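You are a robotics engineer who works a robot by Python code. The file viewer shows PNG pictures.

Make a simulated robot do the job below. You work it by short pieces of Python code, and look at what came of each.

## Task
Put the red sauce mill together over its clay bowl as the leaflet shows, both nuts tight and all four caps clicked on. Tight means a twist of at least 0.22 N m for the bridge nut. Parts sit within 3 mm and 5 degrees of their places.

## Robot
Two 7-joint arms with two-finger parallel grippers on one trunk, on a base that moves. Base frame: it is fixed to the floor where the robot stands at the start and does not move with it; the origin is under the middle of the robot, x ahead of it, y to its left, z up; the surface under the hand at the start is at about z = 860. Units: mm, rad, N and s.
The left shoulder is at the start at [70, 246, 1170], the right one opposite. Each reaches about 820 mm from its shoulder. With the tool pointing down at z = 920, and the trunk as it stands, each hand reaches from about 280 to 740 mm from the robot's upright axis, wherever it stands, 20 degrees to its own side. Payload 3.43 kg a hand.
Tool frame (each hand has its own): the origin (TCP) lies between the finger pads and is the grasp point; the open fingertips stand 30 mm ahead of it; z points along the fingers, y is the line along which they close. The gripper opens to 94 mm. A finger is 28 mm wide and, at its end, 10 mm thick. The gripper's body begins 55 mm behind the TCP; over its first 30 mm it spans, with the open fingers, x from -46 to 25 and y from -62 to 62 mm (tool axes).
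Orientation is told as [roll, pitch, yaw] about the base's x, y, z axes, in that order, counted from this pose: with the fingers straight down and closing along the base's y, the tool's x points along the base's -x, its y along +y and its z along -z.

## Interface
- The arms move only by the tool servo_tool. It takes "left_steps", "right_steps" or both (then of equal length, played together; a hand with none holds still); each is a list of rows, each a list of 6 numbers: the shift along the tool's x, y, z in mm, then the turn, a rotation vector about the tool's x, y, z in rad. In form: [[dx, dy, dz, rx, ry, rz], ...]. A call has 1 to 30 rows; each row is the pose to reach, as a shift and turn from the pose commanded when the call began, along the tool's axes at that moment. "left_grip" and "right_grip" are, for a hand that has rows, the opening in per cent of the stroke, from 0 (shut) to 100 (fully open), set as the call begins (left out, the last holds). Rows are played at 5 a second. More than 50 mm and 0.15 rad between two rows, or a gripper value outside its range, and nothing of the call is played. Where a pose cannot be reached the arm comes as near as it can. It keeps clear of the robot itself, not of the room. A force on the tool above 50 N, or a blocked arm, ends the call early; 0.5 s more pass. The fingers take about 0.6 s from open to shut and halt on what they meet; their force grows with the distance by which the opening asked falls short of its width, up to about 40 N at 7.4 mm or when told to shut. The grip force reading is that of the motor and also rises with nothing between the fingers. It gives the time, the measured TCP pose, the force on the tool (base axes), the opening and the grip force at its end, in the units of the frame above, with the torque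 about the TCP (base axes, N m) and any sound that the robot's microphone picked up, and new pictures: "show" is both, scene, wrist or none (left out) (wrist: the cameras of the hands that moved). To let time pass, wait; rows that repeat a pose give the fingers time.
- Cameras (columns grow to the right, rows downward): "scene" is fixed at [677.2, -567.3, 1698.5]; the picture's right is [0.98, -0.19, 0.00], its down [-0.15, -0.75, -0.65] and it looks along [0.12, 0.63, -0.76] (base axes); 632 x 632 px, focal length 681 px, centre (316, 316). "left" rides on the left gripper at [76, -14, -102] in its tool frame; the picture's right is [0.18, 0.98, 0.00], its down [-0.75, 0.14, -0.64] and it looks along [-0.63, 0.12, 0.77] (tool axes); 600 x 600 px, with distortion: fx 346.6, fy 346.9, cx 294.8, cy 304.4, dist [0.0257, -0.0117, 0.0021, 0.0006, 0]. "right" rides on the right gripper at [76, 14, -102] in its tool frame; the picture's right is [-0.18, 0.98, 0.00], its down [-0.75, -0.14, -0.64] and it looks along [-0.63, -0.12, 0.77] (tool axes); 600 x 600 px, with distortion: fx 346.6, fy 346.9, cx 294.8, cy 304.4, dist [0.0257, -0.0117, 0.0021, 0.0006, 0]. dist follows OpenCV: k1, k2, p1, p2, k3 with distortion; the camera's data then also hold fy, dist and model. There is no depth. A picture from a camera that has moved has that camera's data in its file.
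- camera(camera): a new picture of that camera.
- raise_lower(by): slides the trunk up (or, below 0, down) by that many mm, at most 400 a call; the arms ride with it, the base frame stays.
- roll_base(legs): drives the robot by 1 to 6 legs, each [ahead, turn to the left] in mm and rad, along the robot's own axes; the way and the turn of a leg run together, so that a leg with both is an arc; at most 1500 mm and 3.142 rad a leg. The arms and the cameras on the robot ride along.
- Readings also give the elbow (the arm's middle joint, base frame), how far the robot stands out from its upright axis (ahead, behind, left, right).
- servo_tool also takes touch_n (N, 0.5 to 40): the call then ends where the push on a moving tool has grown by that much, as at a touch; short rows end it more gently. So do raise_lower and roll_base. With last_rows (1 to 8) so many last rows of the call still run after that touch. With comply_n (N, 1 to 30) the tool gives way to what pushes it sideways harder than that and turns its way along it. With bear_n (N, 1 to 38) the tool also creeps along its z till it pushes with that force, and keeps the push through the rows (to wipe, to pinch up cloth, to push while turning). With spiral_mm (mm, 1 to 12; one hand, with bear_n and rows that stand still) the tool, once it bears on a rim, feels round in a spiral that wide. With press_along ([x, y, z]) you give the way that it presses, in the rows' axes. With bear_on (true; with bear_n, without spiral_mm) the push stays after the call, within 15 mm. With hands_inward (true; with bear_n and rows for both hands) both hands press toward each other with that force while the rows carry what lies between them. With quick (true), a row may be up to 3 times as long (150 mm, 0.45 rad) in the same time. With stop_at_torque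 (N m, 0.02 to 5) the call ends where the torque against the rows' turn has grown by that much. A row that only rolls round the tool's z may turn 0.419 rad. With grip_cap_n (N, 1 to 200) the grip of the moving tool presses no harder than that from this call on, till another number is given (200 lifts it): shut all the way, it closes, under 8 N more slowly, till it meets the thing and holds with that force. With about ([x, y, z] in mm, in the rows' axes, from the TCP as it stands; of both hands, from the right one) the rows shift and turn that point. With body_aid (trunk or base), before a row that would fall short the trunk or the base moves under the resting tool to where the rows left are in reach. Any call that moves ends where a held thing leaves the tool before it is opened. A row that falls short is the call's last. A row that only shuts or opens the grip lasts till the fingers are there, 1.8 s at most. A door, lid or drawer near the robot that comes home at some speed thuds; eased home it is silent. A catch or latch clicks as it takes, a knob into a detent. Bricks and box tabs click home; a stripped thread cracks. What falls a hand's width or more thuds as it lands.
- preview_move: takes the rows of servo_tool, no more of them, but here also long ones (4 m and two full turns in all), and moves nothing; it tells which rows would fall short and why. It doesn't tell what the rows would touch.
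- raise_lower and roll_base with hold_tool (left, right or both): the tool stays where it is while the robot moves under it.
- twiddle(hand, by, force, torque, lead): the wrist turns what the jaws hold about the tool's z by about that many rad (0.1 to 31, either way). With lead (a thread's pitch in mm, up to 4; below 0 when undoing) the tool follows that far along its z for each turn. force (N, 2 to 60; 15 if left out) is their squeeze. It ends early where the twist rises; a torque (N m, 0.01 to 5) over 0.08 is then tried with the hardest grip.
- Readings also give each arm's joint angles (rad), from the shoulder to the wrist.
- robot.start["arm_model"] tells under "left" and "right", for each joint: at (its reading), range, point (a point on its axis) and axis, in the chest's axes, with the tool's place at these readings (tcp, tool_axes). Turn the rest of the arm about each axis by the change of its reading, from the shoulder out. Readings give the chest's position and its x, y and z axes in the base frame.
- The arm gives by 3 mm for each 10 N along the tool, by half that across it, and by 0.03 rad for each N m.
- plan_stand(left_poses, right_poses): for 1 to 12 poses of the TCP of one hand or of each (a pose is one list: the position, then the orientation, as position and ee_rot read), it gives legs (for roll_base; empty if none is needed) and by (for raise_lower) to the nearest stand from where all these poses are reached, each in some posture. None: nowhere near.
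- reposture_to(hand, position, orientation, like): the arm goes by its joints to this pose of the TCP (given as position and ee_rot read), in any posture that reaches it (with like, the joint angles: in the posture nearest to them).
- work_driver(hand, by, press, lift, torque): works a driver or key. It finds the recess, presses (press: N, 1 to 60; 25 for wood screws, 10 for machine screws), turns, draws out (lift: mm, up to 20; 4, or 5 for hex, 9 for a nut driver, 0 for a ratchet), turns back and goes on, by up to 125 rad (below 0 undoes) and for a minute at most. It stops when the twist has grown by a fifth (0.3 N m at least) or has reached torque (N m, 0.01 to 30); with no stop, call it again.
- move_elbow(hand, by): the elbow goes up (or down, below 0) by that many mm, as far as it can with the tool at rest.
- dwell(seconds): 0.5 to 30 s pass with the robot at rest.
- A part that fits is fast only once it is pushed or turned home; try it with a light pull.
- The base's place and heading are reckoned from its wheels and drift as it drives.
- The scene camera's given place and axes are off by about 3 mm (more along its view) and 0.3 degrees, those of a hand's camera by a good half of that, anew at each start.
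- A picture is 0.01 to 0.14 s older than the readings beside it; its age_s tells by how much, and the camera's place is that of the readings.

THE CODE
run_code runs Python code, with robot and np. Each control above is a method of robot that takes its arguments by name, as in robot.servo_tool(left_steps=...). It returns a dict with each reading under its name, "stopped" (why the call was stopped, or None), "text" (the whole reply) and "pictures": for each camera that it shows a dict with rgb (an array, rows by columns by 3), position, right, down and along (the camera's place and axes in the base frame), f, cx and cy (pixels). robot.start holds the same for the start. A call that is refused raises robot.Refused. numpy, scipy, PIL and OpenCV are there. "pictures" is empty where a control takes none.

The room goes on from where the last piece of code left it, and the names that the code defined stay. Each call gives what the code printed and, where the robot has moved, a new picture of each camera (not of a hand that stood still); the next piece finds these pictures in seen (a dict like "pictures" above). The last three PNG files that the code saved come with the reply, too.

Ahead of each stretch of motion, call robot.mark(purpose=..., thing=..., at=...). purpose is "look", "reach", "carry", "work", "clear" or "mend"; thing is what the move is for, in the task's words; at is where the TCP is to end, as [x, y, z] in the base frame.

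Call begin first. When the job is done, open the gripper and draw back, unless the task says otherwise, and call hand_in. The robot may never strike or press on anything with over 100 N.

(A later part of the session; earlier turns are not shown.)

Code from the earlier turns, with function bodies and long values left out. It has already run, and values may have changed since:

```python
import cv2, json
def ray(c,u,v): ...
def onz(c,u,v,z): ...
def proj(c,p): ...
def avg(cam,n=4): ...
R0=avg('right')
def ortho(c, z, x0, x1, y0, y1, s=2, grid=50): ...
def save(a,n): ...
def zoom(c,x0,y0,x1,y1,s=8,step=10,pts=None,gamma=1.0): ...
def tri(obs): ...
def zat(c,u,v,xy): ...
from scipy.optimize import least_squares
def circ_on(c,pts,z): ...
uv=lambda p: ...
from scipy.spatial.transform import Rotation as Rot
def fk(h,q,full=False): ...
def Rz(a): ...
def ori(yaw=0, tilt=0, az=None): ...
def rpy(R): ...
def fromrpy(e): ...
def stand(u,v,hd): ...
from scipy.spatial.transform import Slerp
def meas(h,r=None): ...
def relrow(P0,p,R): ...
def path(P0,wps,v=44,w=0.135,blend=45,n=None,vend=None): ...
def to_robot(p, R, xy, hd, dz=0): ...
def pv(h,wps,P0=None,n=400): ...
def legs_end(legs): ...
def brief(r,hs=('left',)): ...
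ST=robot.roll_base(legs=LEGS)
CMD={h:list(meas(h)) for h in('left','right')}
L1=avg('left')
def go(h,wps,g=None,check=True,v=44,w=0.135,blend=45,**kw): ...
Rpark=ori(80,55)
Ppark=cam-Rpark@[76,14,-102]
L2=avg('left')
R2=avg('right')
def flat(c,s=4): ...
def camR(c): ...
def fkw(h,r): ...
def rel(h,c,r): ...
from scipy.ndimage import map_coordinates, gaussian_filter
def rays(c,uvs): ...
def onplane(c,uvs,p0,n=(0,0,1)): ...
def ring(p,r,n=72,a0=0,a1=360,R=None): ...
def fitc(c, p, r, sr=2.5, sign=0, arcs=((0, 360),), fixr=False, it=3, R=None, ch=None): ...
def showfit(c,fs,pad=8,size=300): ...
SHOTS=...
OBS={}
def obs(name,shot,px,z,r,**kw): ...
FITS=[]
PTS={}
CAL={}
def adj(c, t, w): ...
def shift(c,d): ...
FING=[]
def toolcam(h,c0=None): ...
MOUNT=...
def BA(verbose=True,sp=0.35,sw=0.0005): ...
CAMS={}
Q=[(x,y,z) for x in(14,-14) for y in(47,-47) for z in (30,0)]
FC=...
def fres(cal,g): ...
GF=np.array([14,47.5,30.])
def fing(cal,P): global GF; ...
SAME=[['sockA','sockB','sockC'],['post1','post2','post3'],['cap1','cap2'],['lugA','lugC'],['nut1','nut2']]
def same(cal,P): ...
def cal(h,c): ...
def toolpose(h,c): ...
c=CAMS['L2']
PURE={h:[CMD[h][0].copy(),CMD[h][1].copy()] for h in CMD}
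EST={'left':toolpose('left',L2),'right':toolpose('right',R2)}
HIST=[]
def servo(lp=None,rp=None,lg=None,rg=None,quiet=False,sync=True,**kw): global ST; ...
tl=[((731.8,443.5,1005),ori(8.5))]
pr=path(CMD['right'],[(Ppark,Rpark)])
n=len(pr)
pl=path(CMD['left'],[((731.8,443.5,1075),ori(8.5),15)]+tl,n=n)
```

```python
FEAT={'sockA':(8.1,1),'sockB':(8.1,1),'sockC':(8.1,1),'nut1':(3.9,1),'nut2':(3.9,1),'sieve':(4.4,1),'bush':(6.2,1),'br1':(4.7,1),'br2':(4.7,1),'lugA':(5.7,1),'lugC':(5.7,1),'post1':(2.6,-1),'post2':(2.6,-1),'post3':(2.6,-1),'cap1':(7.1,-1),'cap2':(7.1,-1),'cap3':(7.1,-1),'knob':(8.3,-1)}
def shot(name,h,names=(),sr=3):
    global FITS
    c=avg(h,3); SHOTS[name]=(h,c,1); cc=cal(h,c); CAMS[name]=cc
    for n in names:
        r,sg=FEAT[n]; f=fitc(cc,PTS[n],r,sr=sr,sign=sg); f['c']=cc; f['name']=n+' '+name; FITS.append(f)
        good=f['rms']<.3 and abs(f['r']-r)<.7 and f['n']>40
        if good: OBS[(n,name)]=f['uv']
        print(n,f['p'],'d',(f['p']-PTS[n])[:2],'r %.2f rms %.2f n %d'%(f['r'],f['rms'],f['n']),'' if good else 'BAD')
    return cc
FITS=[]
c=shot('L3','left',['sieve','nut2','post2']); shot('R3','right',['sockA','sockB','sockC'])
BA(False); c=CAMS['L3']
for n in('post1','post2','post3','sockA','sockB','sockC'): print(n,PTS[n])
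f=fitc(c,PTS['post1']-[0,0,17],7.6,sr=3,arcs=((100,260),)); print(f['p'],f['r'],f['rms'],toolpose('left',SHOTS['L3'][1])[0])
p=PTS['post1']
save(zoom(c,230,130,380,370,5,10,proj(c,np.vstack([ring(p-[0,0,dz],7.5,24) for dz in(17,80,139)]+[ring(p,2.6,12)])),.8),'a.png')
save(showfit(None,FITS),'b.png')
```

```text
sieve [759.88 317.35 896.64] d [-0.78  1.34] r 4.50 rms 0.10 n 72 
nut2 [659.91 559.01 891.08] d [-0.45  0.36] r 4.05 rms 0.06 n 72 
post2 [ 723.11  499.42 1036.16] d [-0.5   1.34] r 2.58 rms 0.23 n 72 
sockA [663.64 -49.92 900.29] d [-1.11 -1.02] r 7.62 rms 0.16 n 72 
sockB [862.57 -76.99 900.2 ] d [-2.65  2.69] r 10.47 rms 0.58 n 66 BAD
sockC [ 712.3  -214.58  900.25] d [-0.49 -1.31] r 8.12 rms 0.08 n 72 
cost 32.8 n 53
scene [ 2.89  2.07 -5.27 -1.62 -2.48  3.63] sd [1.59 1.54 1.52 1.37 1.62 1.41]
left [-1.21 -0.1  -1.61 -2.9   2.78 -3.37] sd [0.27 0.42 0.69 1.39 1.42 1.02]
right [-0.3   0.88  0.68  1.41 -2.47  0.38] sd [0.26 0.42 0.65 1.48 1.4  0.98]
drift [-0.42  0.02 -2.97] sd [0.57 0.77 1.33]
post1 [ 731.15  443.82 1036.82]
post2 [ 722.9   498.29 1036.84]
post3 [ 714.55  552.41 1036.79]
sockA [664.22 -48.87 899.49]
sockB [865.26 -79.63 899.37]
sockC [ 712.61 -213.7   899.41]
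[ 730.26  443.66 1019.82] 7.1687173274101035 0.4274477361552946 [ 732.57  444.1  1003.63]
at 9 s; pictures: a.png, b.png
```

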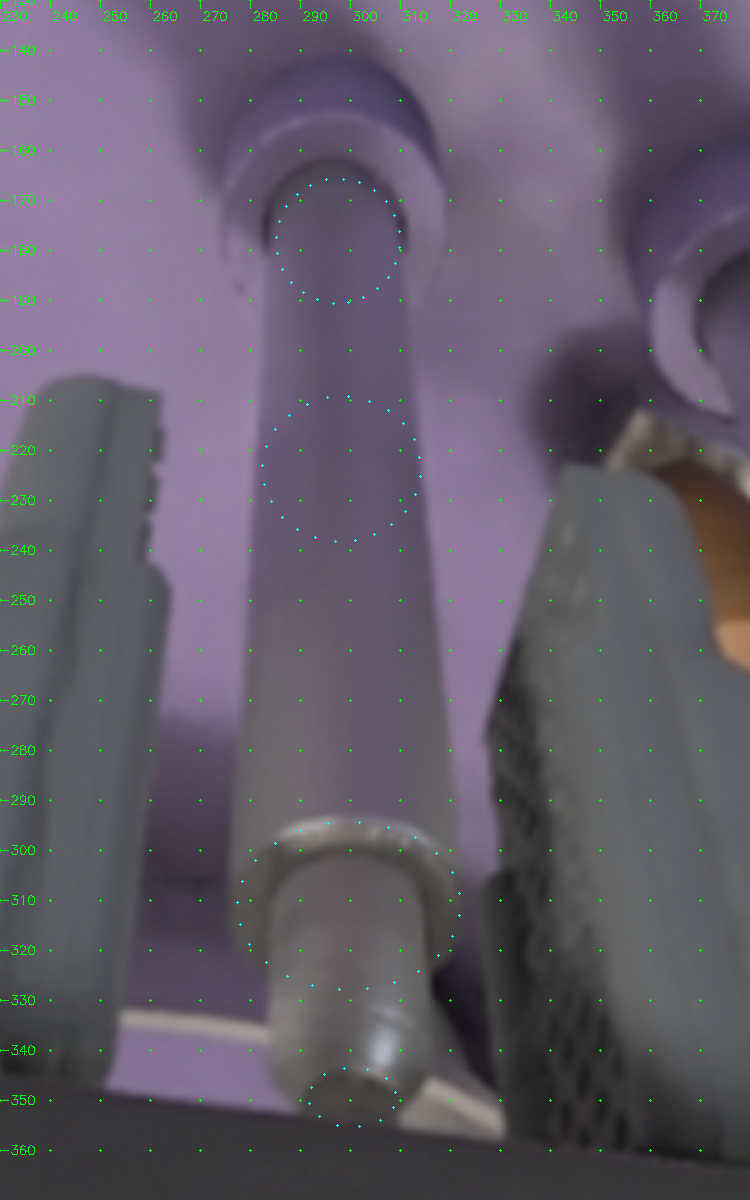

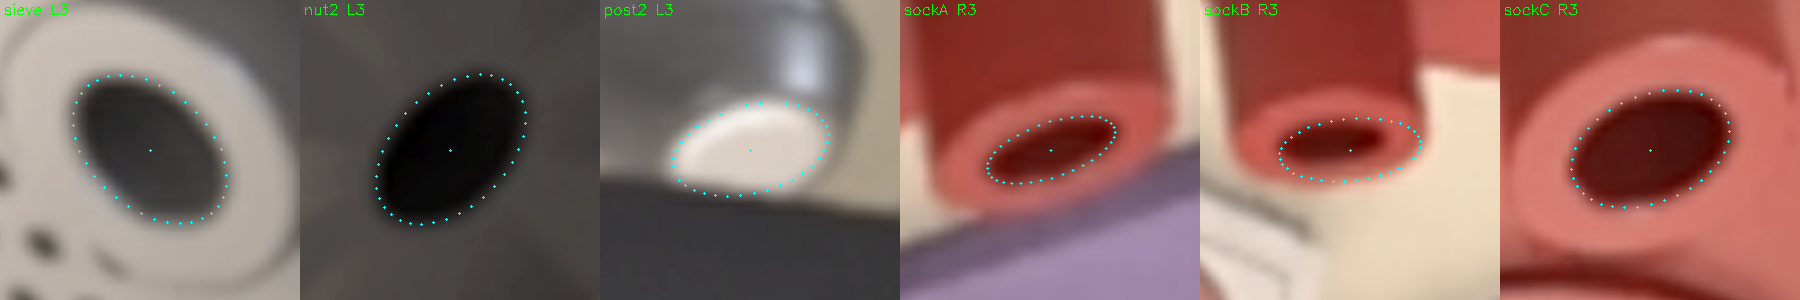

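```python
def grip(h,g,**kw):
    p=[(CMD[h][0].copy(),CMD[h][1].copy())]
    return servo(lp=p,lg=g,**kw) if h=='left' else servo(rp=p,rg=g,**kw)
def mark(purpose,thing,at): robot.mark(purpose=purpose,thing=thing,at=[round(float(a),1) for a in at])
grip('left',0)
P0,Rp=EST['left']; GP=Rp.T@(PTS['post1']-P0); print('post top in tool',GP)
LG=cal('left',avg('left',2))
tgt=np.r_[PTS['sockB'][:2]-(Rp@GP)[:2],1060]
mark('carry','post',tgt)
go('left',[(P0+[0,0,62],Rp,14),((805,310,1092),Rp,80),((852,170,1092),Rp,80),(tgt,Rp)])
FITS=[]
```

```text
left rows 1 at [ 732.96  444.29 1003.92] err [0.38 0.19 0.29] [-0.01  0.01  0.  ] | vs pure [-0.94  0.6   0.19] [-0.05 -0.08 -0.33]
t 9.3 stopped: None
left [ 732.3  444.  1003.6] rpy [0.11 0.06 8.59] F [-0.3, -0.2, -0.3] T [-0.01, 0.01, 0.0] w 15.1 g 40.1 q [2.538, 0.353, -0.803, 1.59, 0.557, -1.063, -0.433] elb [545.6, 233.7, 1377.6]
  >> left joints allow a turn about the tool's z of: [3.142, -3.665]
post top in tool [  1.85  -0.21 -32.9 ]
left rows 16 at [ 870.19  -80.   1059.32] err [ 3.12 -0.83 -0.68] [ 0.15 -0.03  0.04] | vs pure [-0.9  -0.97  0.16] [ 0.1  -0.11 -0.29]
t 13.0 stopped: None
left [ 869.6  -79.1 1059.2] rpy [0.11 0.06 8.59] F [-0.9, -0.5, -1.4] T [-0.01, -0.02, 0.0] w 15.1 g 40.1 q [2.354, -0.223, 0.145, 1.152, 0.452, -1.398, 0.927] elb [570.9, 42.3, 1348.6]
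  >> left joints allow a turn about the tool's z of: [5.236, -0.698]
at 13 s; pictures: scene, left
```

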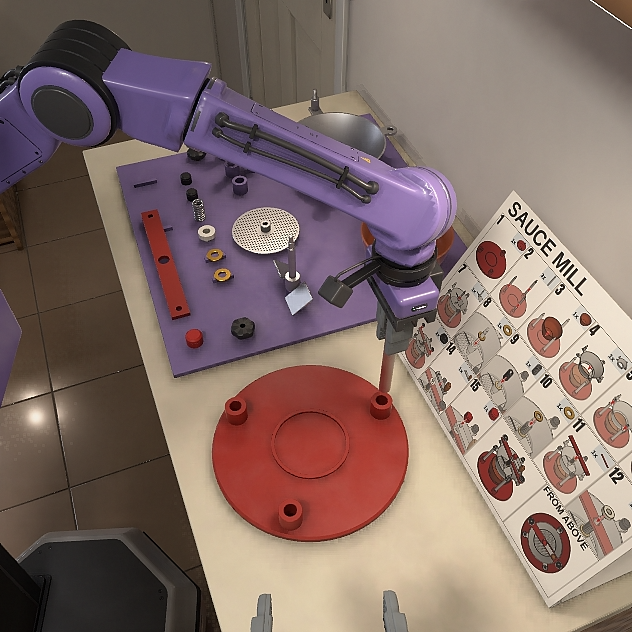

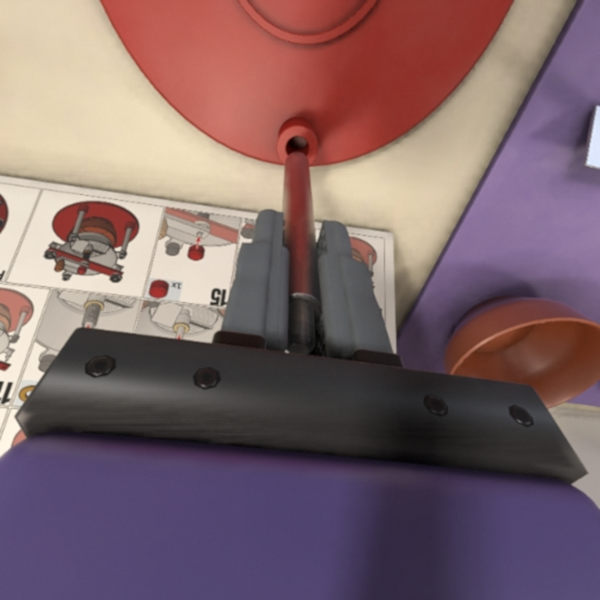

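```python
cl=shot('L4','left',[]); cr=CAMS['R3']; cr=dict(cr); cr['rgb']=avg('right',3)['rgb']; cs=dict(CAMS['S']); cs['rgb']=avg('scene',3)['rgb']
def now(n,base):
    c=dict(CAMS[base]); c['rgb']=avg(n,3)['rgb']; return c
def views(cams,ctr,half,pts=None,size=600,gamma=.75):
    T=[]
    for c in cams:
        u,v=proj(c,ctr); h=half*c['f']/((np.array(ctr)-c['position'])@c['along'])
        z=zoom(c,u-h,v-h,u+h,v+h,size/(2*h),5 if h<30 else 10 if h<70 else 20,None if pts is None else proj(c,pts),gamma); T.append(cv2.resize(z,(size,size)))
    return np.hstack(T)
P,R=EST['left']; B=PTS['sockB']
bot=P+R@[GP[0],GP[1],136]
pts=np.vstack([ring(B,8.2,24),ring(bot,8,24),ring(bot+[0,0,30],8,12)])
print(bot,B)
save(np.vstack([views([cl,cr,cs],B+[0,0,15],32,pts),views([cl,cr,cs],B+[0,0,15],32)]),'a.png')
```

```text
[868.53 -80.23 923.32] [865.26 -79.63 899.37]
at 13 s; pictures: a.png
```

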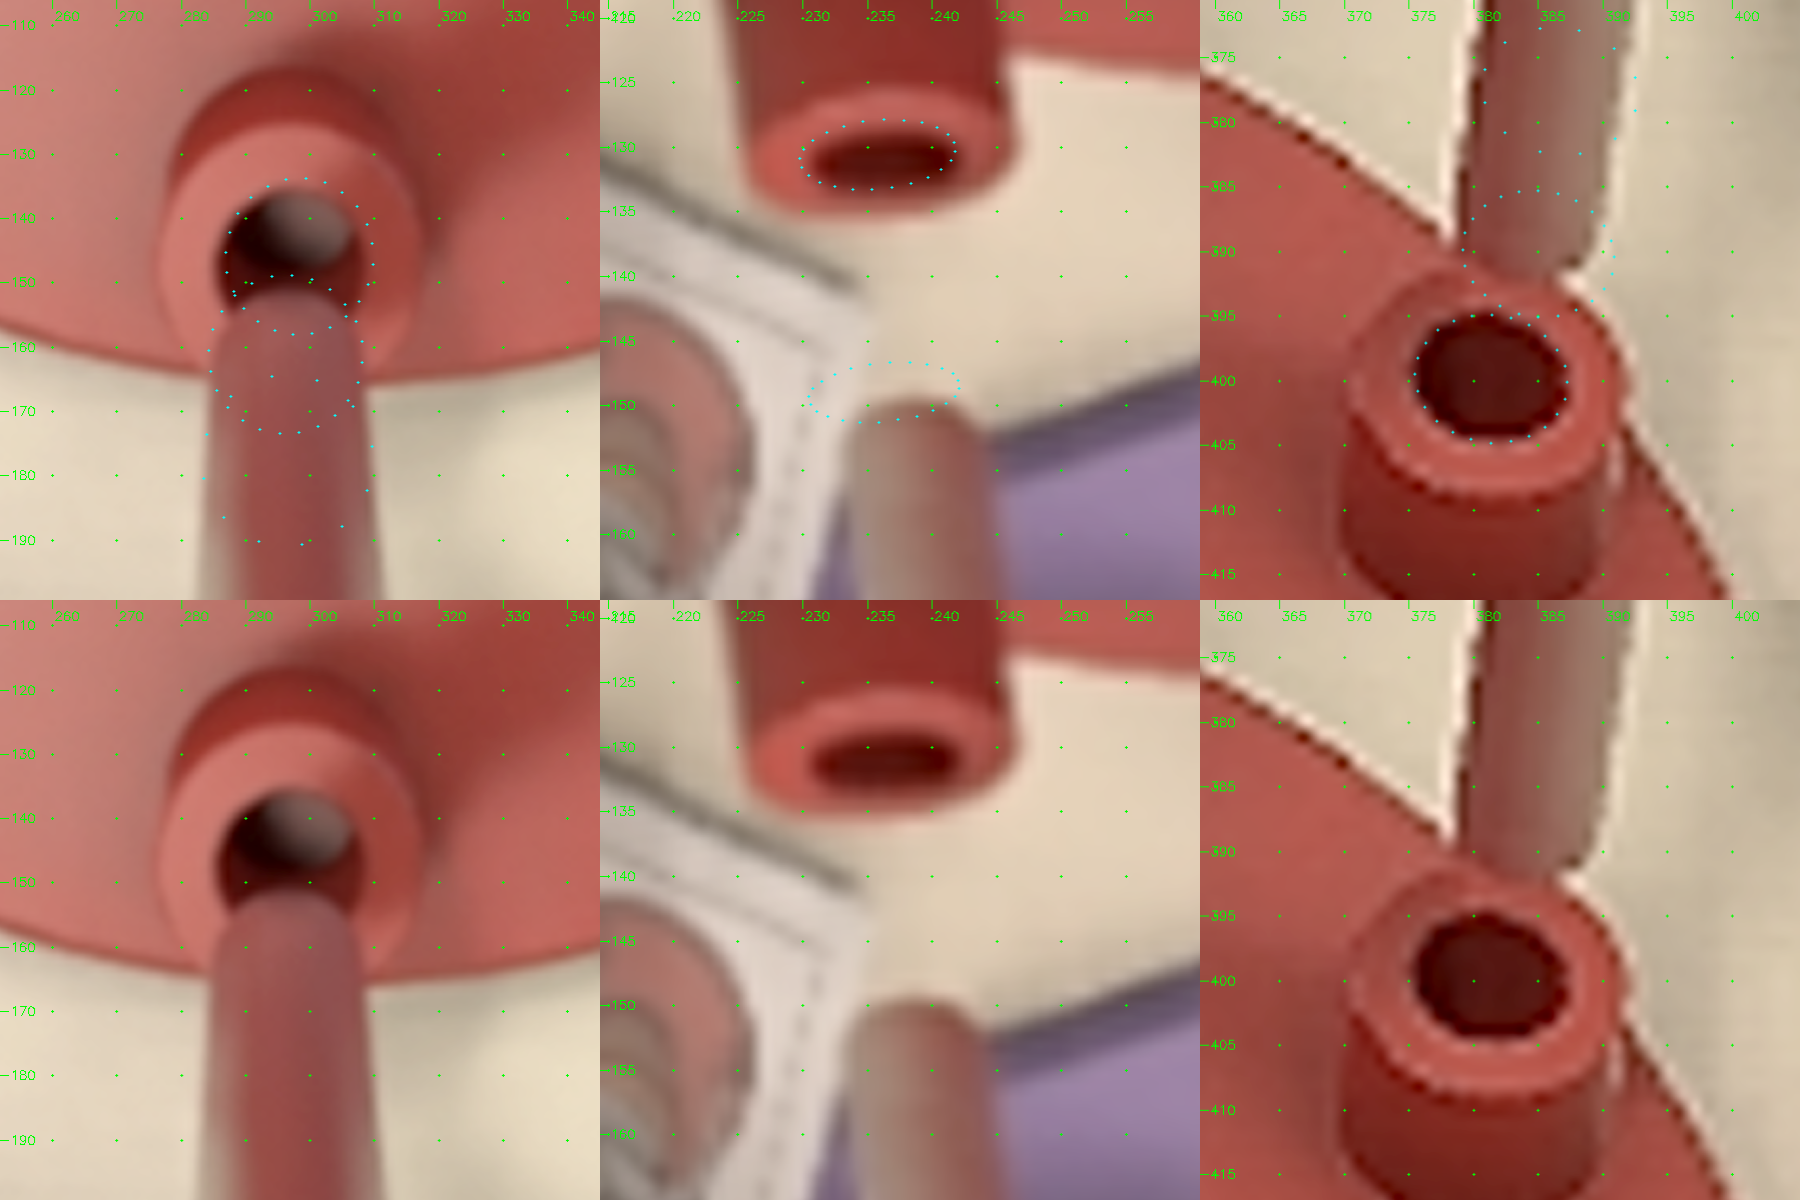

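```python
def edges_along(c,q,nn,sr,sign=0):
    im=c['rgb'].astype(float); ss=np.arange(-sr-.6,sr+.61,.1); X=q[:,None,:]+ss[None,:,None]*nn[:,None,:]
    pr=np.stack([map_coordinates(im[...,j],[X[...,1],X[...,0]],order=3,mode='nearest') for j in range(3)],-1)
    g=pr[:,12:]-pr[:,:-12]; sc=ss[6:-6]; G=np.linalg.norm(g,axis=2) if sign==0 else sign*g.mean(2)
    i=G.argmax(1); w=G.max(1); ok=(i>0)&(i<len(sc)-1)&(w>6)
    return (q+sc[i,None]*nn)[ok]
def fitcyl(vs,p,r,sr=3,tilt=True,d0=(0,0,1),st=.02):
    # vs: list of (cam, s0, s1): ranges along the axis from p
    x=np.r_[p[0],p[1],d0[0],d0[1],[r]*len(vs)]
    for it in range(2):
        P=np.array([x[0],x[1],p[2]]); d=np.array([x[2],x[3],1]); d/=np.linalg.norm(d); D=[]
        for j,(c,s0,s1) in enumerate(vs):
            n=np.cross(d,P-c['position']); n/=np.linalg.norm(n); s=np.linspace(s0,s1,25)[:,None]
            for sg in(1,-1):
                q=proj(c,P+s*d+sg*x[4+j]*n); t=q[-1]-q[0]; nn=np.array([t[1],-t[0]])/np.linalg.norm(t)
                E=edges_along(c,q,np.tile(nn,(len(q),1)),sr if it==0 else 1.5)
                if len(E): D.append((j,c,rays(c,E),sg))
        def f(x):
            P=np.array([x[0],x[1],p[2]]); d=np.array([x[2],x[3],1]); o=[]
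            for j,c,rs,sg in D:
                n=np.cross(d,rs); n/=np.linalg.norm(n,axis=1,keepdims=True); o.append(np.abs(n@(P-c['position']))-x[4+j])
            return np.r_[np.concatenate(o),(x[2:4]-d0[:2])*.3/(st if tilt else 1e-5),(x[:2]-p[:2])*.02]
        s=least_squares(f,x,loss='soft_l1',f_scale=.2); x=s.x
    return dict(p=np.array([x[0],x[1],p[2]]),tilt=np.degrees(x[2:4]),r=x[4:],rms=float(np.median(np.abs(s.fun))))
FITS=[]
cl=shot('L4','left',[]); cr=shot('R4','right',['sockA','sockC']); 
f=fitc(cl,B,8.1,sign=1,arcs=((70,290),)); OBS[('sockB','L4')]=f['uv']; print(f['p'],f['r'],f['rms'])
f=fitc(cr,B+[-1,0,0],8,sign=1,sr=1.5); OBS[('sockB','R4')]=f['uv']; print(f['p'],f['r'],f['rms'])
print(SHOTS['R3'][1]['position'],SHOTS['R4'][1]['position'])
BA(False); B=PTS['sockB']; print(B)
cl,cr,cs=CAMS['L4'],CAMS['R4'],now('scene','S')
f=fitcyl([(cl,8,90),(cr,6,90),(cs,12,80)],bot+[-2,0,0],7.7); print(f)
def holeoff(c,h,px):
    o,d=ray(c,*px); q=o+d*(h[2]-o[2])/d[2]; return q-h
print('axis at socket',f['p'][:2]+np.radians(f['tilt'])*(B[2]-bot[2]),B)
```

```text
sockA [664.4  -52.22 899.49] d [ 0.17 -3.35] r 7.58 rms 0.17 n 72 
sockC [ 712.85 -216.25  899.41] d [ 0.24 -2.55] r 8.11 rms 0.08 n 72 
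[866.47 -80.06 899.37] 8.30624539369441 0.1568838137196701
[865.31 -79.05 899.37] 10.708715200029523 0.35131919746656426
[ 680.4 -540.1 1110. ] [ 680.5 -541.7 1109. ]
cost 42.7 n 57
scene [ 2.62  2.52 -6.54 -1.54 -1.78  4.17] sd [1.54 1.54 1.47 1.39 1.57 1.37]
left [-1.3  -0.14 -1.83 -3.15  3.47 -3.65] sd [0.27 0.42 0.65 1.38 1.4  0.99]
right [ 0.    0.92  0.45  1.4  -4.5   1.15] sd [0.24 0.4  0.6  1.32 1.24 0.94]
drift [-0.15 -0.77 -1.33] sd [0.54 0.73 1.25]
[865.79 -79.88 899.12]
{'p': array([867.7 , -80.12, 923.32]), 'tilt': array([0.4 , 0.14]), 'r': array([7.83, 8.19, 7.8 ]), 'rms': 0.1355512204665179}
axis at socket [867.53 -80.18] [865.79 -79.88 899.12]
at 13 s; pictures: none, as the robot has not moved
```

```python
print([(n,OBS[(n,'R4')]-OBS[(n,'R3')]) for n in('sockA','sockC')])
f=fitc(cr,B+[-1,0,0],8,sign=1,sr=1.2,fixr=True,it=2); print(f['uv'],f['rms']); OBS[('sockB','R4')]=np.array([236.4,131.1])
for h,m,ms,pu,e in HIST: print(h,m[0]-ms[0],np.degrees(Rot.from_matrix(m[1]@ms[1].T).as_rotvec()),'cam-pure',m[0]-pu[0],'tcp-pure',ms[0]-pu[0])
BA(False,sp=.6,sw=.001); B=PTS['sockB']; print(B)
cl,cr,cs=CAMS['L4'],CAMS['R4'],now('scene','S')
f=fitcyl([(cl,8,90),(cr,6,90),(cs,12,80)],bot+[-2,0,0],7.7); print(f)
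print('axis at socket',f['p'][:2]+np.radians(f['tilt'])*(B[2]-bot[2]),B,[holeoff(CAMS[s],B,OBS[('sockB',s)]) for s in('L4','R4','S')])
```

```text
[('sockA', array([-0.02,  0.43])), ('sockC', array([-0.03,  0.91]))]
[236.35 131.26] 0.13087194337530028
left [0.67 0.3  0.33] [-0.15 -0.05 -0.03] cam-pure [-1.32  0.41 -0.09] tcp-pure [-2.    0.11 -0.43]
right [-0.16  0.6   1.32] [ 0.05 -0.06 -0.14] cam-pure [-2.38 -0.52  0.92] tcp-pure [-2.22 -1.12 -0.4 ]
left [0.66 0.29 0.32] [-0.15 -0.1  -0.03] cam-pure [-0.94  0.6   0.19] tcp-pure [-1.6   0.31 -0.13]
left [ 0.59 -0.9   0.12] [ 0.   -0.13  0.01] cam-pure [-0.9  -0.97  0.16] tcp-pure [-1.49 -0.06  0.04]
cost 30.3 n 57
scene [ 2.61  2.18 -4.84 -1.65 -1.9   3.31] sd [1.6  1.53 1.59 1.38 1.63 1.5 ]
left [-1.22 -0.15 -1.09 -2.88  2.91 -3.45] sd [0.31 0.43 0.74 1.63 1.69 1.15]
right [-0.25  0.73  1.09  0.47 -2.71 -0.05] sd [0.25 0.4  0.7  1.36 1.36 1.03]
drift [-0.06 -0.45 -2.38] sd [0.74 0.96 1.43]
[865.81 -79.82 899.4 ]
{'p': array([867.55, -80.07, 923.32]), 'tilt': array([0.34, 0.11]), 'r': array([7.8 , 8.17, 7.8 ]), 'rms': 0.12062388612895525}
axis at socket [867.41 -80.11] [865.81 -79.82 899.4 ] [array([ 0.06, -0.01,  0.  ]), array([-0.12,  0.11,  0.  ]), array([-0.04, -0.13,  0.  ])]
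at 13 s; pictures: none, as the robot has not moved
```

```python
for h in CMD: CMD[h]=[PURE[h][0].copy(),PURE[h][1].copy()]
def fuse(h,r,c):
    a=toolpose(h,c); b=meas(h,r)
    return (a[0]+b[0])/2, Rot.from_matrix(np.array([a[1],b[1]])).mean().as_matrix()
dr=lambda A,B:np.degrees(Rot.from_matrix(A@B.T).as_rotvec())
BIAS={'left':[np.array([-1.2,0,0.]),np.array([0,0,-.3])],'right':[np.array([-2.3,-.8,0.]),np.array([0,-.25,.2])]}
def servo(lp=None,rp=None,lg=None,rg=None,quiet=False,**kw):
    global ST
    a={}
    for h,p,g in(('left',lp,lg),('right',rp,rg)):
        if p is not None:
            a[h+'_steps']=[relrow(CMD[h],*x) for x in p]
            if g is not None: a[h+'_grip']=float(np.clip(g/94*100,0,100))
    r=robot.servo_tool(**a,show='wrist',**kw); ST=r
    hs=[h for h,p in(('left',lp),('right',rp)) if p is not None]
    for h,p in(('left',lp),('right',rp)):
        if p is None: continue
        c=r['pictures'].get(h) or robot.camera(camera=h)['pictures'][h]; m=fuse(h,r,c); EST[h]=m
        early=r['stopped'] is not None or any(k in kw for k in('bear_n','comply_n'))
        if early: resync(h)
        else: CMD[h]=[p[-1][0].copy(),p[-1][1].copy()]
        if not quiet: print(h,'rows',len(p),'at',m[0],'minus cmd',m[0]-p[-1][0],dr(m[1],p[-1][1]))
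    if not quiet: brief(r,hs)
    return r
def resync(h):
    m=EST[h]; CMD[h]=[m[0].copy(),m[1].copy()]
def bias(h):
    return EST[h][0]-CMD[h][0], EST[h][1]@CMD[h][1].T
def down(h,dxy,dz,first=12,step=5,dR=None,g=None,**kw):
    # shift by dxy within the first rows, then straight down by dz in all
    P,R=CMD[h]; R2=R if dR is None else dR@R; d=np.r_[dxy,0.]
    zs=[first/2,first]+list(np.arange(first+step,dz,step))+[dz]
    p=[(P+d*(1 if i else .7)-[0,0,z],R2) for i,z in enumerate(zs)]
    assert len(p)<=30,len(p)
    return servo(lp=p,lg=g,**kw) if h=='left' else servo(rp=p,rg=g,**kw)
mark('carry','post',EST['left'][0]+[-1.6,.3,-56])
down('left',[-1.6,.3],64,touch_n=6)
```

```text
left rows 13 at [ 867.43  -79.76 1005.83] minus cmd [-2.07 -1.03 10.67] [ 0.04 -0.01 -0.3 ]
t 16.1 stopped: stopped in row 13 (left hand): the force on the tool changed by as much as was asked; the commanded pose now lies on the row's line, as far along as the tool got
left [ 867.5  -79.6 1005.6] rpy [0.11 0.06 8.59] F [0.7, 0.9, 0.2] T [-0.02, -0.08, -0.01] w 15.1 g 40.7 q [2.276, -0.199, 0.183, 1.194, 0.332, -1.255, 0.915] elb [583.7, 43.5, 1331.9]
  >> left joints allow a turn about the tool's z of: [4.712, -0.873] | stopped in row 13 (left hand): the force on the tool changed by as much as was asked; the commanded pose now lies on the row's line, as far along as the tool got
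at 16 s; pictures: scene, left
```

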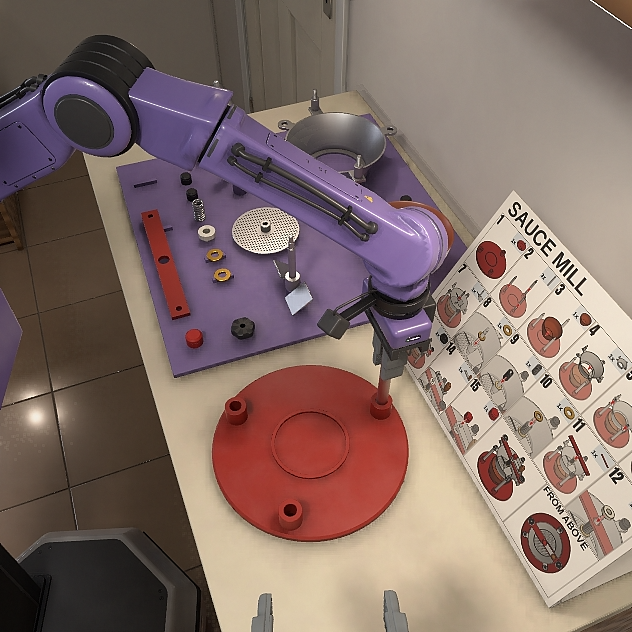

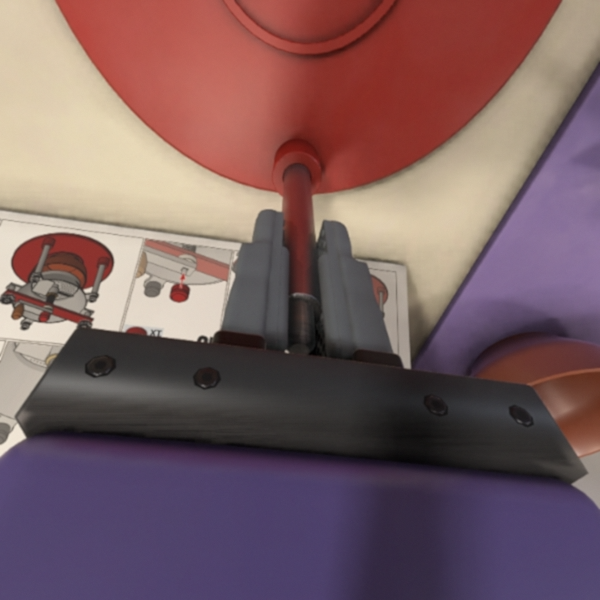

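```python
def online(p0,p,m):
    Ps=[p0[0]]+[x[0] for x in p]; Rs=[p0[1]]+[x[1] for x in p]; best=None
    for i in range(len(p)):
        d=Ps[i+1]-Ps[i]; L=d@d; t=0 if L<1e-9 else np.clip((m-Ps[i])@d/L,0,1); q=Ps[i]+t*d; e=np.linalg.norm(q-m)
        if best is None or e<best[0]-1e-6: best=(e,q,Slerp([0,1],Rot.from_matrix(np.array([Rs[i],Rs[i+1]])))(t).as_matrix())
    return [best[1],best[2]]
CMD['left']=[np.array([869.5,-78.73,1005.8]),Rz(np.radians(.3))@Rot.from_rotvec(np.radians([-.04,.01,0])).as_matrix()@EST['left'][1]]
def servo(lp=None,rp=None,lg=None,rg=None,quiet=False,**kw):
    global ST
    a={}
    for h,p,g in(('left',lp,lg),('right',rp,rg)):
        if p is not None:
            a[h+'_steps']=[relrow(CMD[h],*x) for x in p]
            if g is not None: a[h+'_grip']=float(np.clip(g/94*100,0,100))
    r=robot.servo_tool(**a,show='wrist',**kw); ST=r
    hs=[h for h,p in(('left',lp),('right',rp)) if p is not None]
    for h,p in(('left',lp),('right',rp)):
        if p is None: continue
        b0=bias(h); c=r['pictures'].get(h) or robot.camera(camera=h)['pictures'][h]; m=fuse(h,r,c); EST[h]=m
        if any(k in kw for k in('bear_n','comply_n')): CMD[h]=[m[0]-b0[0],b0[1].T@m[1]]
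        elif r['stopped'] is not None:
            CMD[h]=online(CMD[h],p,m[0]) if "row's line" in r['stopped'] else [m[0].copy(),m[1].copy()]
        else: CMD[h]=[p[-1][0].copy(),p[-1][1].copy()]
        if not quiet: print(h,'rows',len(p),'at',m[0],'minus cmd',m[0]-CMD[h][0],dr(m[1],CMD[h][1]))
    if not quiet: brief(r,hs)
    return r
def brief(r,hs=('left',)):
    print('t',r['t'],'stopped:',r['stopped'])
    for h in hs:
        print('  rpy',np.round(np.degrees(r[h+'_ee_rot']),2),'F',r[h+'_ft_force'],'T',r[h+'_wrist_torque'],'w',r[h+'_width'],'g',r[h+'_grasp_force'],'q',r[h+'_joint angles'],'elb',r[h+'_elbow'])
    known=('t:','left_','right_','trunk','robot x','stands','chest','stopped in')
    ex=[l for l in r['text'].split('\n') if not l.startswith(known)]
    if ex: print('  >>',' | '.join(ex))
dcam=(B[:2]-cl['position'][:2]);dcam/=np.linalg.norm(dcam)
print('floor',zat(cl,298,147.3,B[:2]+8.2*dcam))
dcam=(bot[:2]-cr['position'][:2]);dcam/=np.linalg.norm(dcam)
print('post end at hover',zat(cr,238,149.3,np.array([867.5,-80.1])-6*dcam),'went down',1059.3-1005.8)
C0=np.array([758.6,-110.5])
for z in (868,871,874,877):
    print(z,[ (fitc(c,np.r_[C0,z],r,sr=2,arcs=a)['p'][:2]) for c,r,a in((CAMS['S'],134,((20,160),)),(CAMS['R0'],134,((-60,60),)),(CAMS['L4'],134,((-70,-10),(20,70))))])
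```

```text
floor [873.23 -76.3  869.96]
post end at hover [865.17 -85.63 925.71] went down 53.5
868 [array([ 757.76, -110.98]), array([ 758.59, -111.16]), array([ 758.47, -111.58])]
871 [array([ 757.46, -112.65]), array([ 756.88, -110.97]), array([ 758.93, -111.54])]
874 [array([ 757.18, -114.28]), array([ 755.01, -110.75]), array([ 759.26, -111.49])]
877 [array([ 756.87, -116.01]), array([ 744.96, -107.16]), array([ 758.78, -109.19])]
at 16 s; pictures: none, as the robot has not moved
```

```python
BP=np.array([-1.2,0,0.]); 
def cmdof(p,R,bp=None): return np.array(p,float)-(BP if bp is None else bp),Rz(np.radians(.3))@R
mark('clear','post',CMD['left'][0]+[0,0,80]); grip('left',32,quiet=True)
P,R=CMD['left']; t,Rt=cmdof(np.r_[PTS['post2'][:2],1004],ori(8.5))
mark('reach','post',t)
go('left',[(P+[0,0,100],R,22),(t+[0,0,100],Rt,22),(t,Rt)])
FITS=[]; c=shot('L5','left',['sieve','nut2','cap2'])
f=fitcyl([(c,-125,-25)],PTS['post2'],7.8,tilt=False); print(f,PTS['post2'])
```

```text
left rows 20 at [ 723.17  497.08 1003.26] minus cmd [-1.28 -1.14 -0.74] [ 0.06 -0.04 -0.19]
t 21.4 stopped: None
  rpy [0.11 0.   8.59] F [0.0, 0.5, -0.9] T [0.01, 0.0, 0.0] w 31.7 g 0.0 q [2.635, 0.579, -0.766, 1.442, 0.29, -1.112, -0.326] elb [518.0, 294.2, 1363.0]
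  >> left joints allow a turn about the tool's z of: [2.967, -3.665]
Traceback (most recent call last):
  File "code23", line 7, in shot
    r,sg=FEAT[n]; f=fitc(cc,PTS[n],r,sr=sr,sign=sg); f['c']=cc; f['name']=n+' '+name; FITS.append(f)
                    ~~~~^^^^^^^^^^^^^^^^^^^^^^^^^^^
  File "code18", line 31, in fitc
    Q=(onplane(c,E,p,Rm[:,2])-p)@Rm
       ~~~~~~~^^^^^^^^^^^^^^^
  File "code18", line 11, in onplane
    n=np.array(n,float); d=rays(c,uvs); t=((np.array(p0)-c['position'])@n)/(d@n); return c['position']+d*t[:,None]
                           ~~~~^^^^^^^
  File "code18", line 7, in rays
    xy=cv2.undistortPointsIter(uvs[:,None,:],K,c['dist'],None,None,(3,30,1e-9))[:,0]
       ~~~~~~~~~~~~~~~~~~~~~~~^^^^^^^^^^^^^^^^^^^^^^^^^^^^^^^^^^^^^^^^^^^^^^^^^
cv2.error: OpenCV(4.12.0) /io/opencv/modules/calib3d/src/undistort.dispatch.cpp:347: error: (-215:Assertion failed) CV_IS_MAT(_src) && CV_IS_MAT(_dst) && (_src->rows == 1 || _src->cols == 1) && (_dst->rows == 1 || _dst->cols == 1) && _src->cols + _src->rows - 1 == _dst->rows + _dst->cols - 1 && (CV_MAT_TYPE(_src->type) == CV_32FC2 || CV_MAT_TYPE(_src->type) == CV_64FC2) && (CV_MAT_TYPE(_dst->type) == CV_32FC2 || CV_MAT_TYPE(_dst->type) == CV_64FC2) in function 'cvUndistortPointsInternal'
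at 21 s; pictures: scene, left
```

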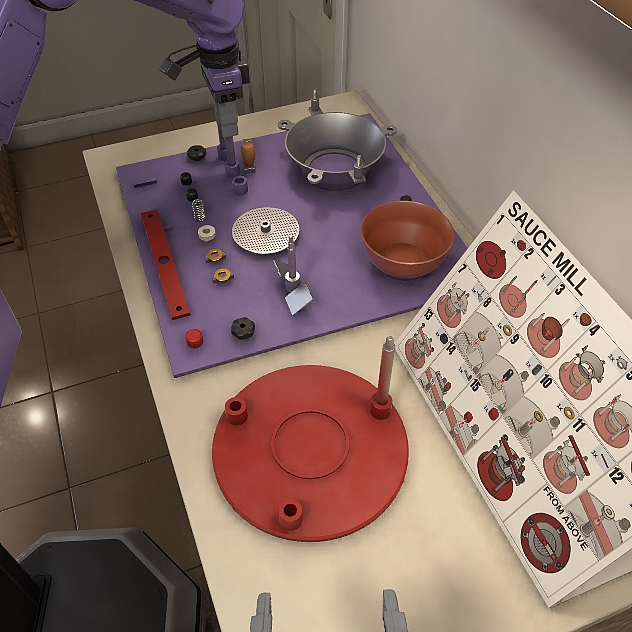

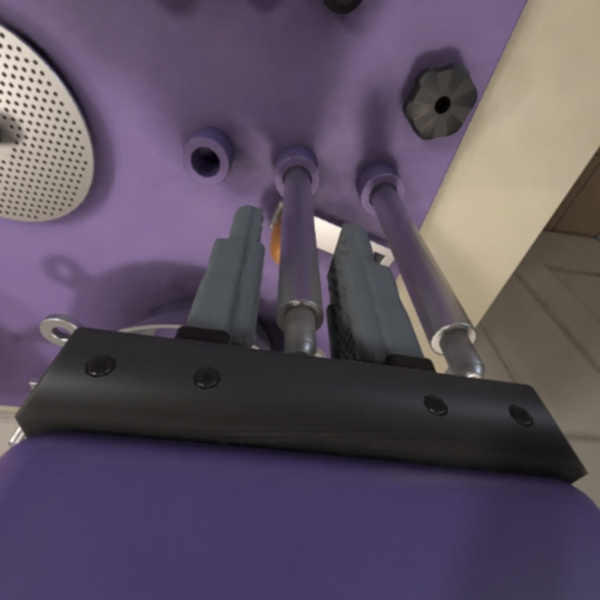

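```python
def shot(name,h,names=(),sr=3):
    c=avg(h,3); raw=dict(c)
    if h in('left','right') and np.linalg.norm(toolpose(h,c)[0]-EST[h][0])<1.5 and h=='left':
        P,R=EST[h]; c['position']=P+R@MOUNT[h][0]; c['right'],c['down'],c['along']=(R@MOUNT[h][1]).T
    SHOTS[name]=(h,c,1); cc=cal(h,c); CAMS[name]=cc
    for n in names:
        r,sg=FEAT[n]
        try: f=fitc(cc,PTS[n],r,sr=sr,sign=sg)
        except Exception as e: print(n,'not seen'); continue
        f['c']=cc; f['name']=n+' '+name; FITS.append(f)
        good=f['rms']<.3 and abs(f['r']-r)<.7 and f['n']>40
        if good: OBS[(n,name)]=f['uv']
        print(n,f['p'],'d',(f['p']-PTS[n])[:2],'r %.2f rms %.2f n %d'%(f['r'],f['rms'],f['n']),'' if good else 'BAD')
    return cc
c=shot('L5','left',['nut2'])
f=fitcyl([(c,-125,-25)],PTS['post2'],7.8,tilt=False); print(f,PTS['post2'])
grip('left',0)
P0,Rp=EST['left']; GP=Rp.T@(PTS['post2']-P0); GP[1]=0; print('post top in tool',GP)
t,Rt=cmdof(np.r_[PTS['sockC'][:2]-(Rp@GP)[:2],1048],Rp); P,R=CMD['left']
mark('carry','post',t)
go('left',[(P+[0,0,68],R,18),(t+[0,40,25],R,30),(t,R)])
def postcheck(name,sock,others=()):
    cl=shot('L'+name,'left',[]); cr=shot('R'+name,'right',[]); cs=now('scene','S'); H=PTS[sock]
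    P,R=EST['left']; bot=P+R@[GP[0],GP[1],GP[2]+166.5]
    fl=fitc(cl,H,8.2,sign=1,arcs=((100,260),),fixr=True); 
    fr=fitc(cr,H,8.1,sign=1,sr=1.8,fixr=True); fs=fitc(cs,H,8.2,sign=1,sr=1.5,fixr=True,arcs=((170,370),))
    print('hole L,R,S',fl['p']-H,fr['p']-H,fs['p']-H,fl['rms'],fr['rms'],fs['rms'])
    out=[]
    for c,fh,rg in((cl,fl,(10,80)),(cr,fr,(6,80)),(cs,fs,(14,70))):
        f=fitcyl([(c,*rg)],bot,7.8,st=.004); v=(H-c['position'])[:2]; n=np.array([-v[1],v[0]])/np.linalg.norm(v)
        e=(f['p'][:2]-fh['p'][:2])@n; out.append((n,e)); print('  across',n,round(e,2),f)
    e=np.linalg.lstsq(np.array([o[0] for o in out]),np.array([o[1] for o in out]),rcond=None)[0]; print('post minus hole',e,'bottom',bot)
    save(views([cl,cr,cs],H+[0,0,10],30,np.vstack([ring(H,8.2,24),ring(bot+[0,0,2],7.8,24)])),'a.png'); return e,bot
e,bot=postcheck('6','sockC')
```

```text
nut2 [660.14 559.41 890.16] d [-0.09  0.18] r 4.14 rms 0.07 n 72 
{'p': array([ 675.19,  479.57, 1036.32]), 'tilt': array([ 0., -0.]), 'r': array([2.83]), 'rms': 0.11531666457862122} [ 723.25  498.22 1036.32]
left rows 1 at [ 723.28  497.02 1003.43] minus cmd [-1.17 -1.2  -0.57] [ 0.09 -0.04 -0.19]
t 21.9 stopped: None
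  rpy [0.11 0.   8.59] F [0.3, -0.4, 0.5] T [0.02, 0.0, 0.0] w 15.2 g 39.9 q [2.635, 0.578, -0.766, 1.442, 0.29, -1.11, -0.326] elb [518.0, 294.2, 1363.0]
  >> left joints allow a turn about the tool's z of: [2.967, -3.665]
post top in tool [ -0.18   0.   -32.89]
left rows 20 at [ 711.76 -214.31 1046.68] minus cmd [-2.61 -0.33 -1.32] [-0.07 -0.24 -0.06]
t 26.4 stopped: None
  rpy [-0.11 -0.23  8.88] F [-0.2, 0.0, -1.8] T [0.03, 0.0, 0.02] w 15.1 g 40.1 q [2.525, -0.239, 0.67, 1.496, 0.087, -1.21, 1.429] elb [528.8, 30.8, 1383.9]
  >> left joints allow a turn about the tool's z of: [5.76, 0.0]
hole L,R,S [-0.17 -0.26  0.  ] [-0.14 -1.06  0.  ] [-0.11 -0.09  0.  ] 0.08698059933388229 0.1251616183325398 0.07926179446006136
  across [-0.34  0.94] 0.04 {'p': array([ 712.49, -214.45,  913.08]), 'tilt': array([ 0., -0.]), 'r': array([10.2]), 'rms': 2.6436827634417824e-17}
  across [-1.   0.1] 1.33 {'p': array([ 711.35, -219.96,  913.08]), 'tilt': array([0.02, 0.  ]), 'r': array([7.76]), 'rms': 0.15259443141004514}
Traceback (most recent call last):
  File "code31", line 35, in <module>
    e,bot=postcheck('6','sockC')
          ~~~~~~~~~^^^^^^^^^^^^^
  File "code31", line 31, in postcheck
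    f=fitcyl([(c,*rg)],bot,7.8,st=.004); v=(H-c['position'])[:2]; n=np.array([-v[1],v[0]])/np.linalg.norm(v)
  File "code26", line 24, in fitcyl
    s=least_squares(f,x,loss='soft_l1',f_scale=.2); x=s.x
  File "code26", line 23, in f
    return np.r_[np.concatenate(o),(x[2:4]-d0[:2])*.3/(st if tilt else 1e-5),(x[:2]-p[:2])*.02]
                 ~~~~~~~~~~~~~~^^^
ValueError: need at least one array to concatenate
at 26 s; pictures: scene, left
```

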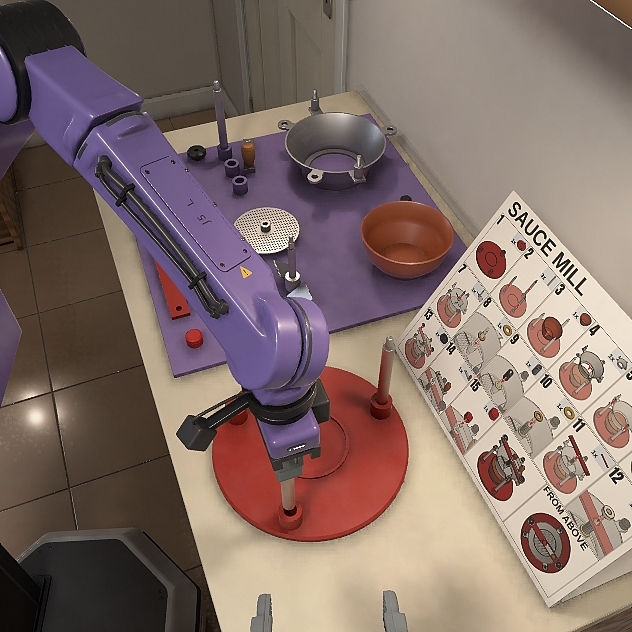

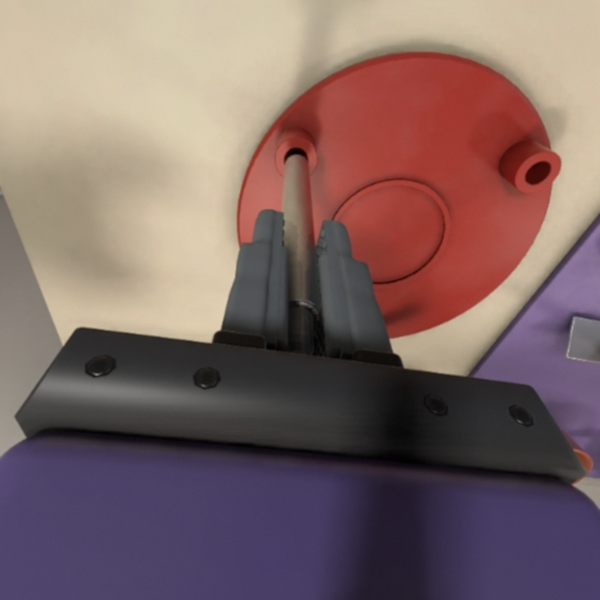

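```python
def across(c,p,r,s0,s1,sr=3,d=(0,0,1)):
    # sideways offset of a rod's axis from the line p+s*d, seen from c
    d=np.array(d,float); n=np.cross(d,p-c['position']); n/=np.linalg.norm(n); s=np.linspace(s0,s1,25)[:,None]; o=[]
    for sg in(1,-1):
        q=proj(c,p+s*d+sg*r*n); t=q[-1]-q[0]; nn=np.array([t[1],-t[0]])/np.linalg.norm(t)
        E=edges_along(c,q,np.tile(nn,(len(q),1)),sr)
        if len(E)<5: return n,np.nan,np.nan
        Q=onplane(c,E,p,np.cross(n,d)); o.append(np.median((Q-p)@n))
    return n,(o[0]+o[1])/2,(o[0]-o[1])/2
def postcheck(name,sock):
    cl=shot('L'+name,'left',[]); cr=shot('R'+name,'right',[]); cs=now('scene','S'); H=PTS[sock]
    P,R=EST['left']; bot=P+R@[GP[0],GP[1],GP[2]+166.5]
    fl=fitc(cl,H,8.2,sign=1,arcs=((100,260),),fixr=True); 
    fr=fitc(cr,H,8.1,sign=1,sr=1.8,fixr=True); fs=fitc(cs,H,8.2,sign=1,sr=1.5,fixr=True,arcs=((170,370),))
    print('hole L,R,S',fl['p']-H,fr['p']-H,fs['p']-H,fl['rms'],fr['rms'],fs['rms'])
    out=[]
    for c,fh,rg in((cl,fl,(8,50)),(cr,fr,(6,40)),(cs,fs,(10,40))):
        n,o,r=across(c,bot,7.8,*rg); e=(bot-fh['p'])@n+o; print('  across',n,round(e,2),round(r,2))
        if abs(r-7.9)<.7: out.append((n[:2],e))
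    e=np.linalg.lstsq(np.array([o[0] for o in out]),np.array([o[1] for o in out]),rcond=None)[0]; print('post minus hole',e,'bottom',bot)
    save(views([cl,cr,cs],H+[0,0,10],30,np.vstack([ring(H,8.2,24),ring(bot+[0,0,2],7.8,24)])),'a.png'); return e,bot
e,bot=postcheck('6','sockC')
```

```text
hole L,R,S [-0.16 -0.26  0.  ] [-0.14 -1.06  0.  ] [-0.1 -0.1  0. ] 0.08284553990733613 0.12510522880320313 0.07360345742998832
  across [-0.34  0.94  0.  ] 0.22 7.98
  across [-1.   0.1  0. ] 1.1 8.01
  across [-1.   0.1  0. ] 0.92 8.04
post minus hole [-1.03 -0.13] bottom [ 712.49 -214.45  913.08]
at 26 s; pictures: a.png
```

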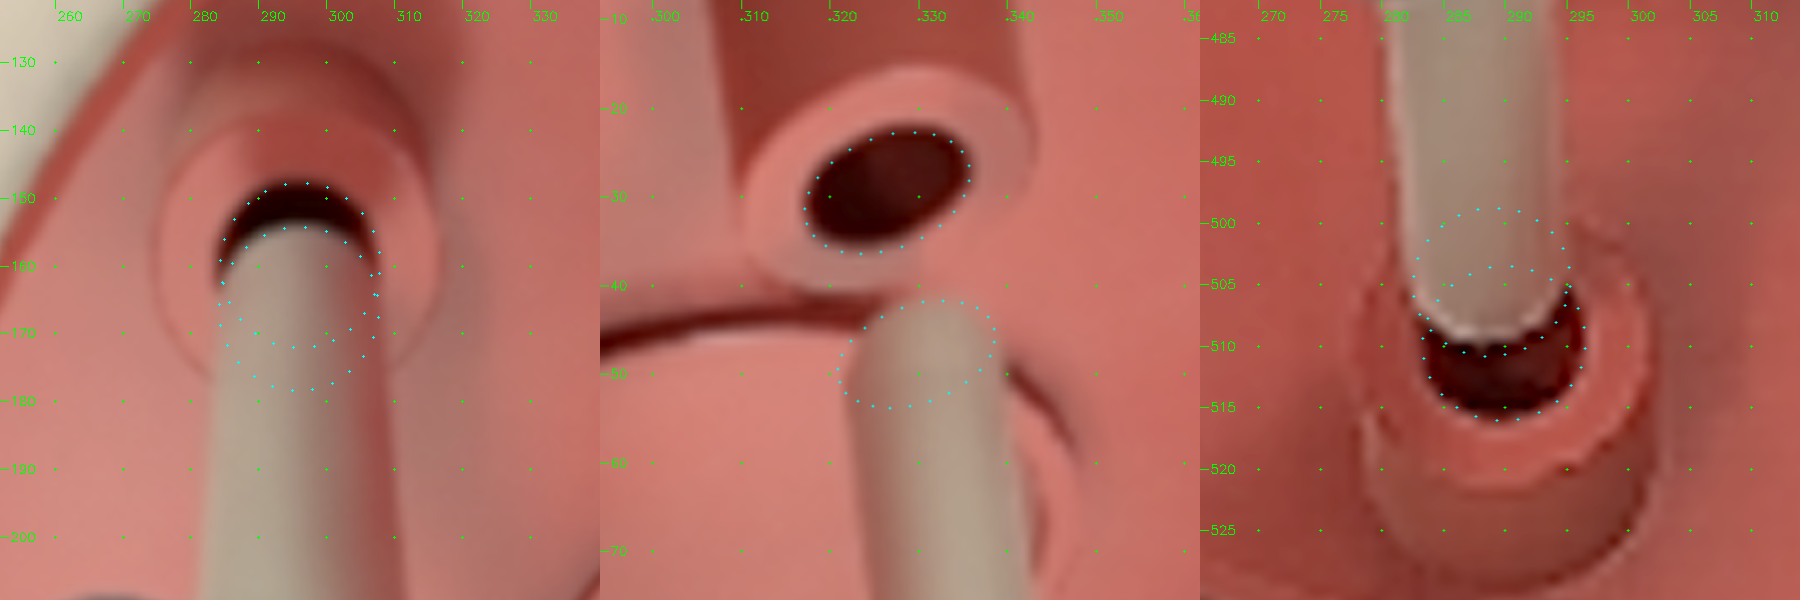

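```python
f=fitc(CAMS['L6'],PTS['sockA'],8.2,sign=1); print(f['p']-PTS['sockA'],f['rms']); OBS[('sockA','L6')]=f['uv']
f=fitc(CAMS['L6'],PTS['sockC'],8.2,sign=1,arcs=((100,260),),fixr=True); OBS[('sockC','L6')]=f['uv']
mark('carry','post',EST['left'][0]+[1,.1,-41])
down('left',-e,48,first=8,touch_n=6)
```

```text
[-0.39 -0.66  0.  ] 0.08220369797528532
left rows 10 at [ 713.76 -214.41 1004.19] minus cmd [-1.63 -0.57  0.  ] [-0.11 -0.16 -0.12]
t 29.2 stopped: stopped in row 10 (left hand): the force on the tool changed by as much as was asked; the commanded pose now lies on the row's line, as far along as the tool got
  rpy [-0.11 -0.11  8.77] F [-0.8, 0.1, 0.4] T [0.01, -0.03, -0.06] w 15.1 g 39.5 q [2.431, -0.246, 0.667, 1.506, -0.021, -1.115, 1.445] elb [547.0, 22.9, 1365.0]
  >> left joints allow a turn about the tool's z of: [5.76, 0.0]
at 29 s; pictures: scene, left
```

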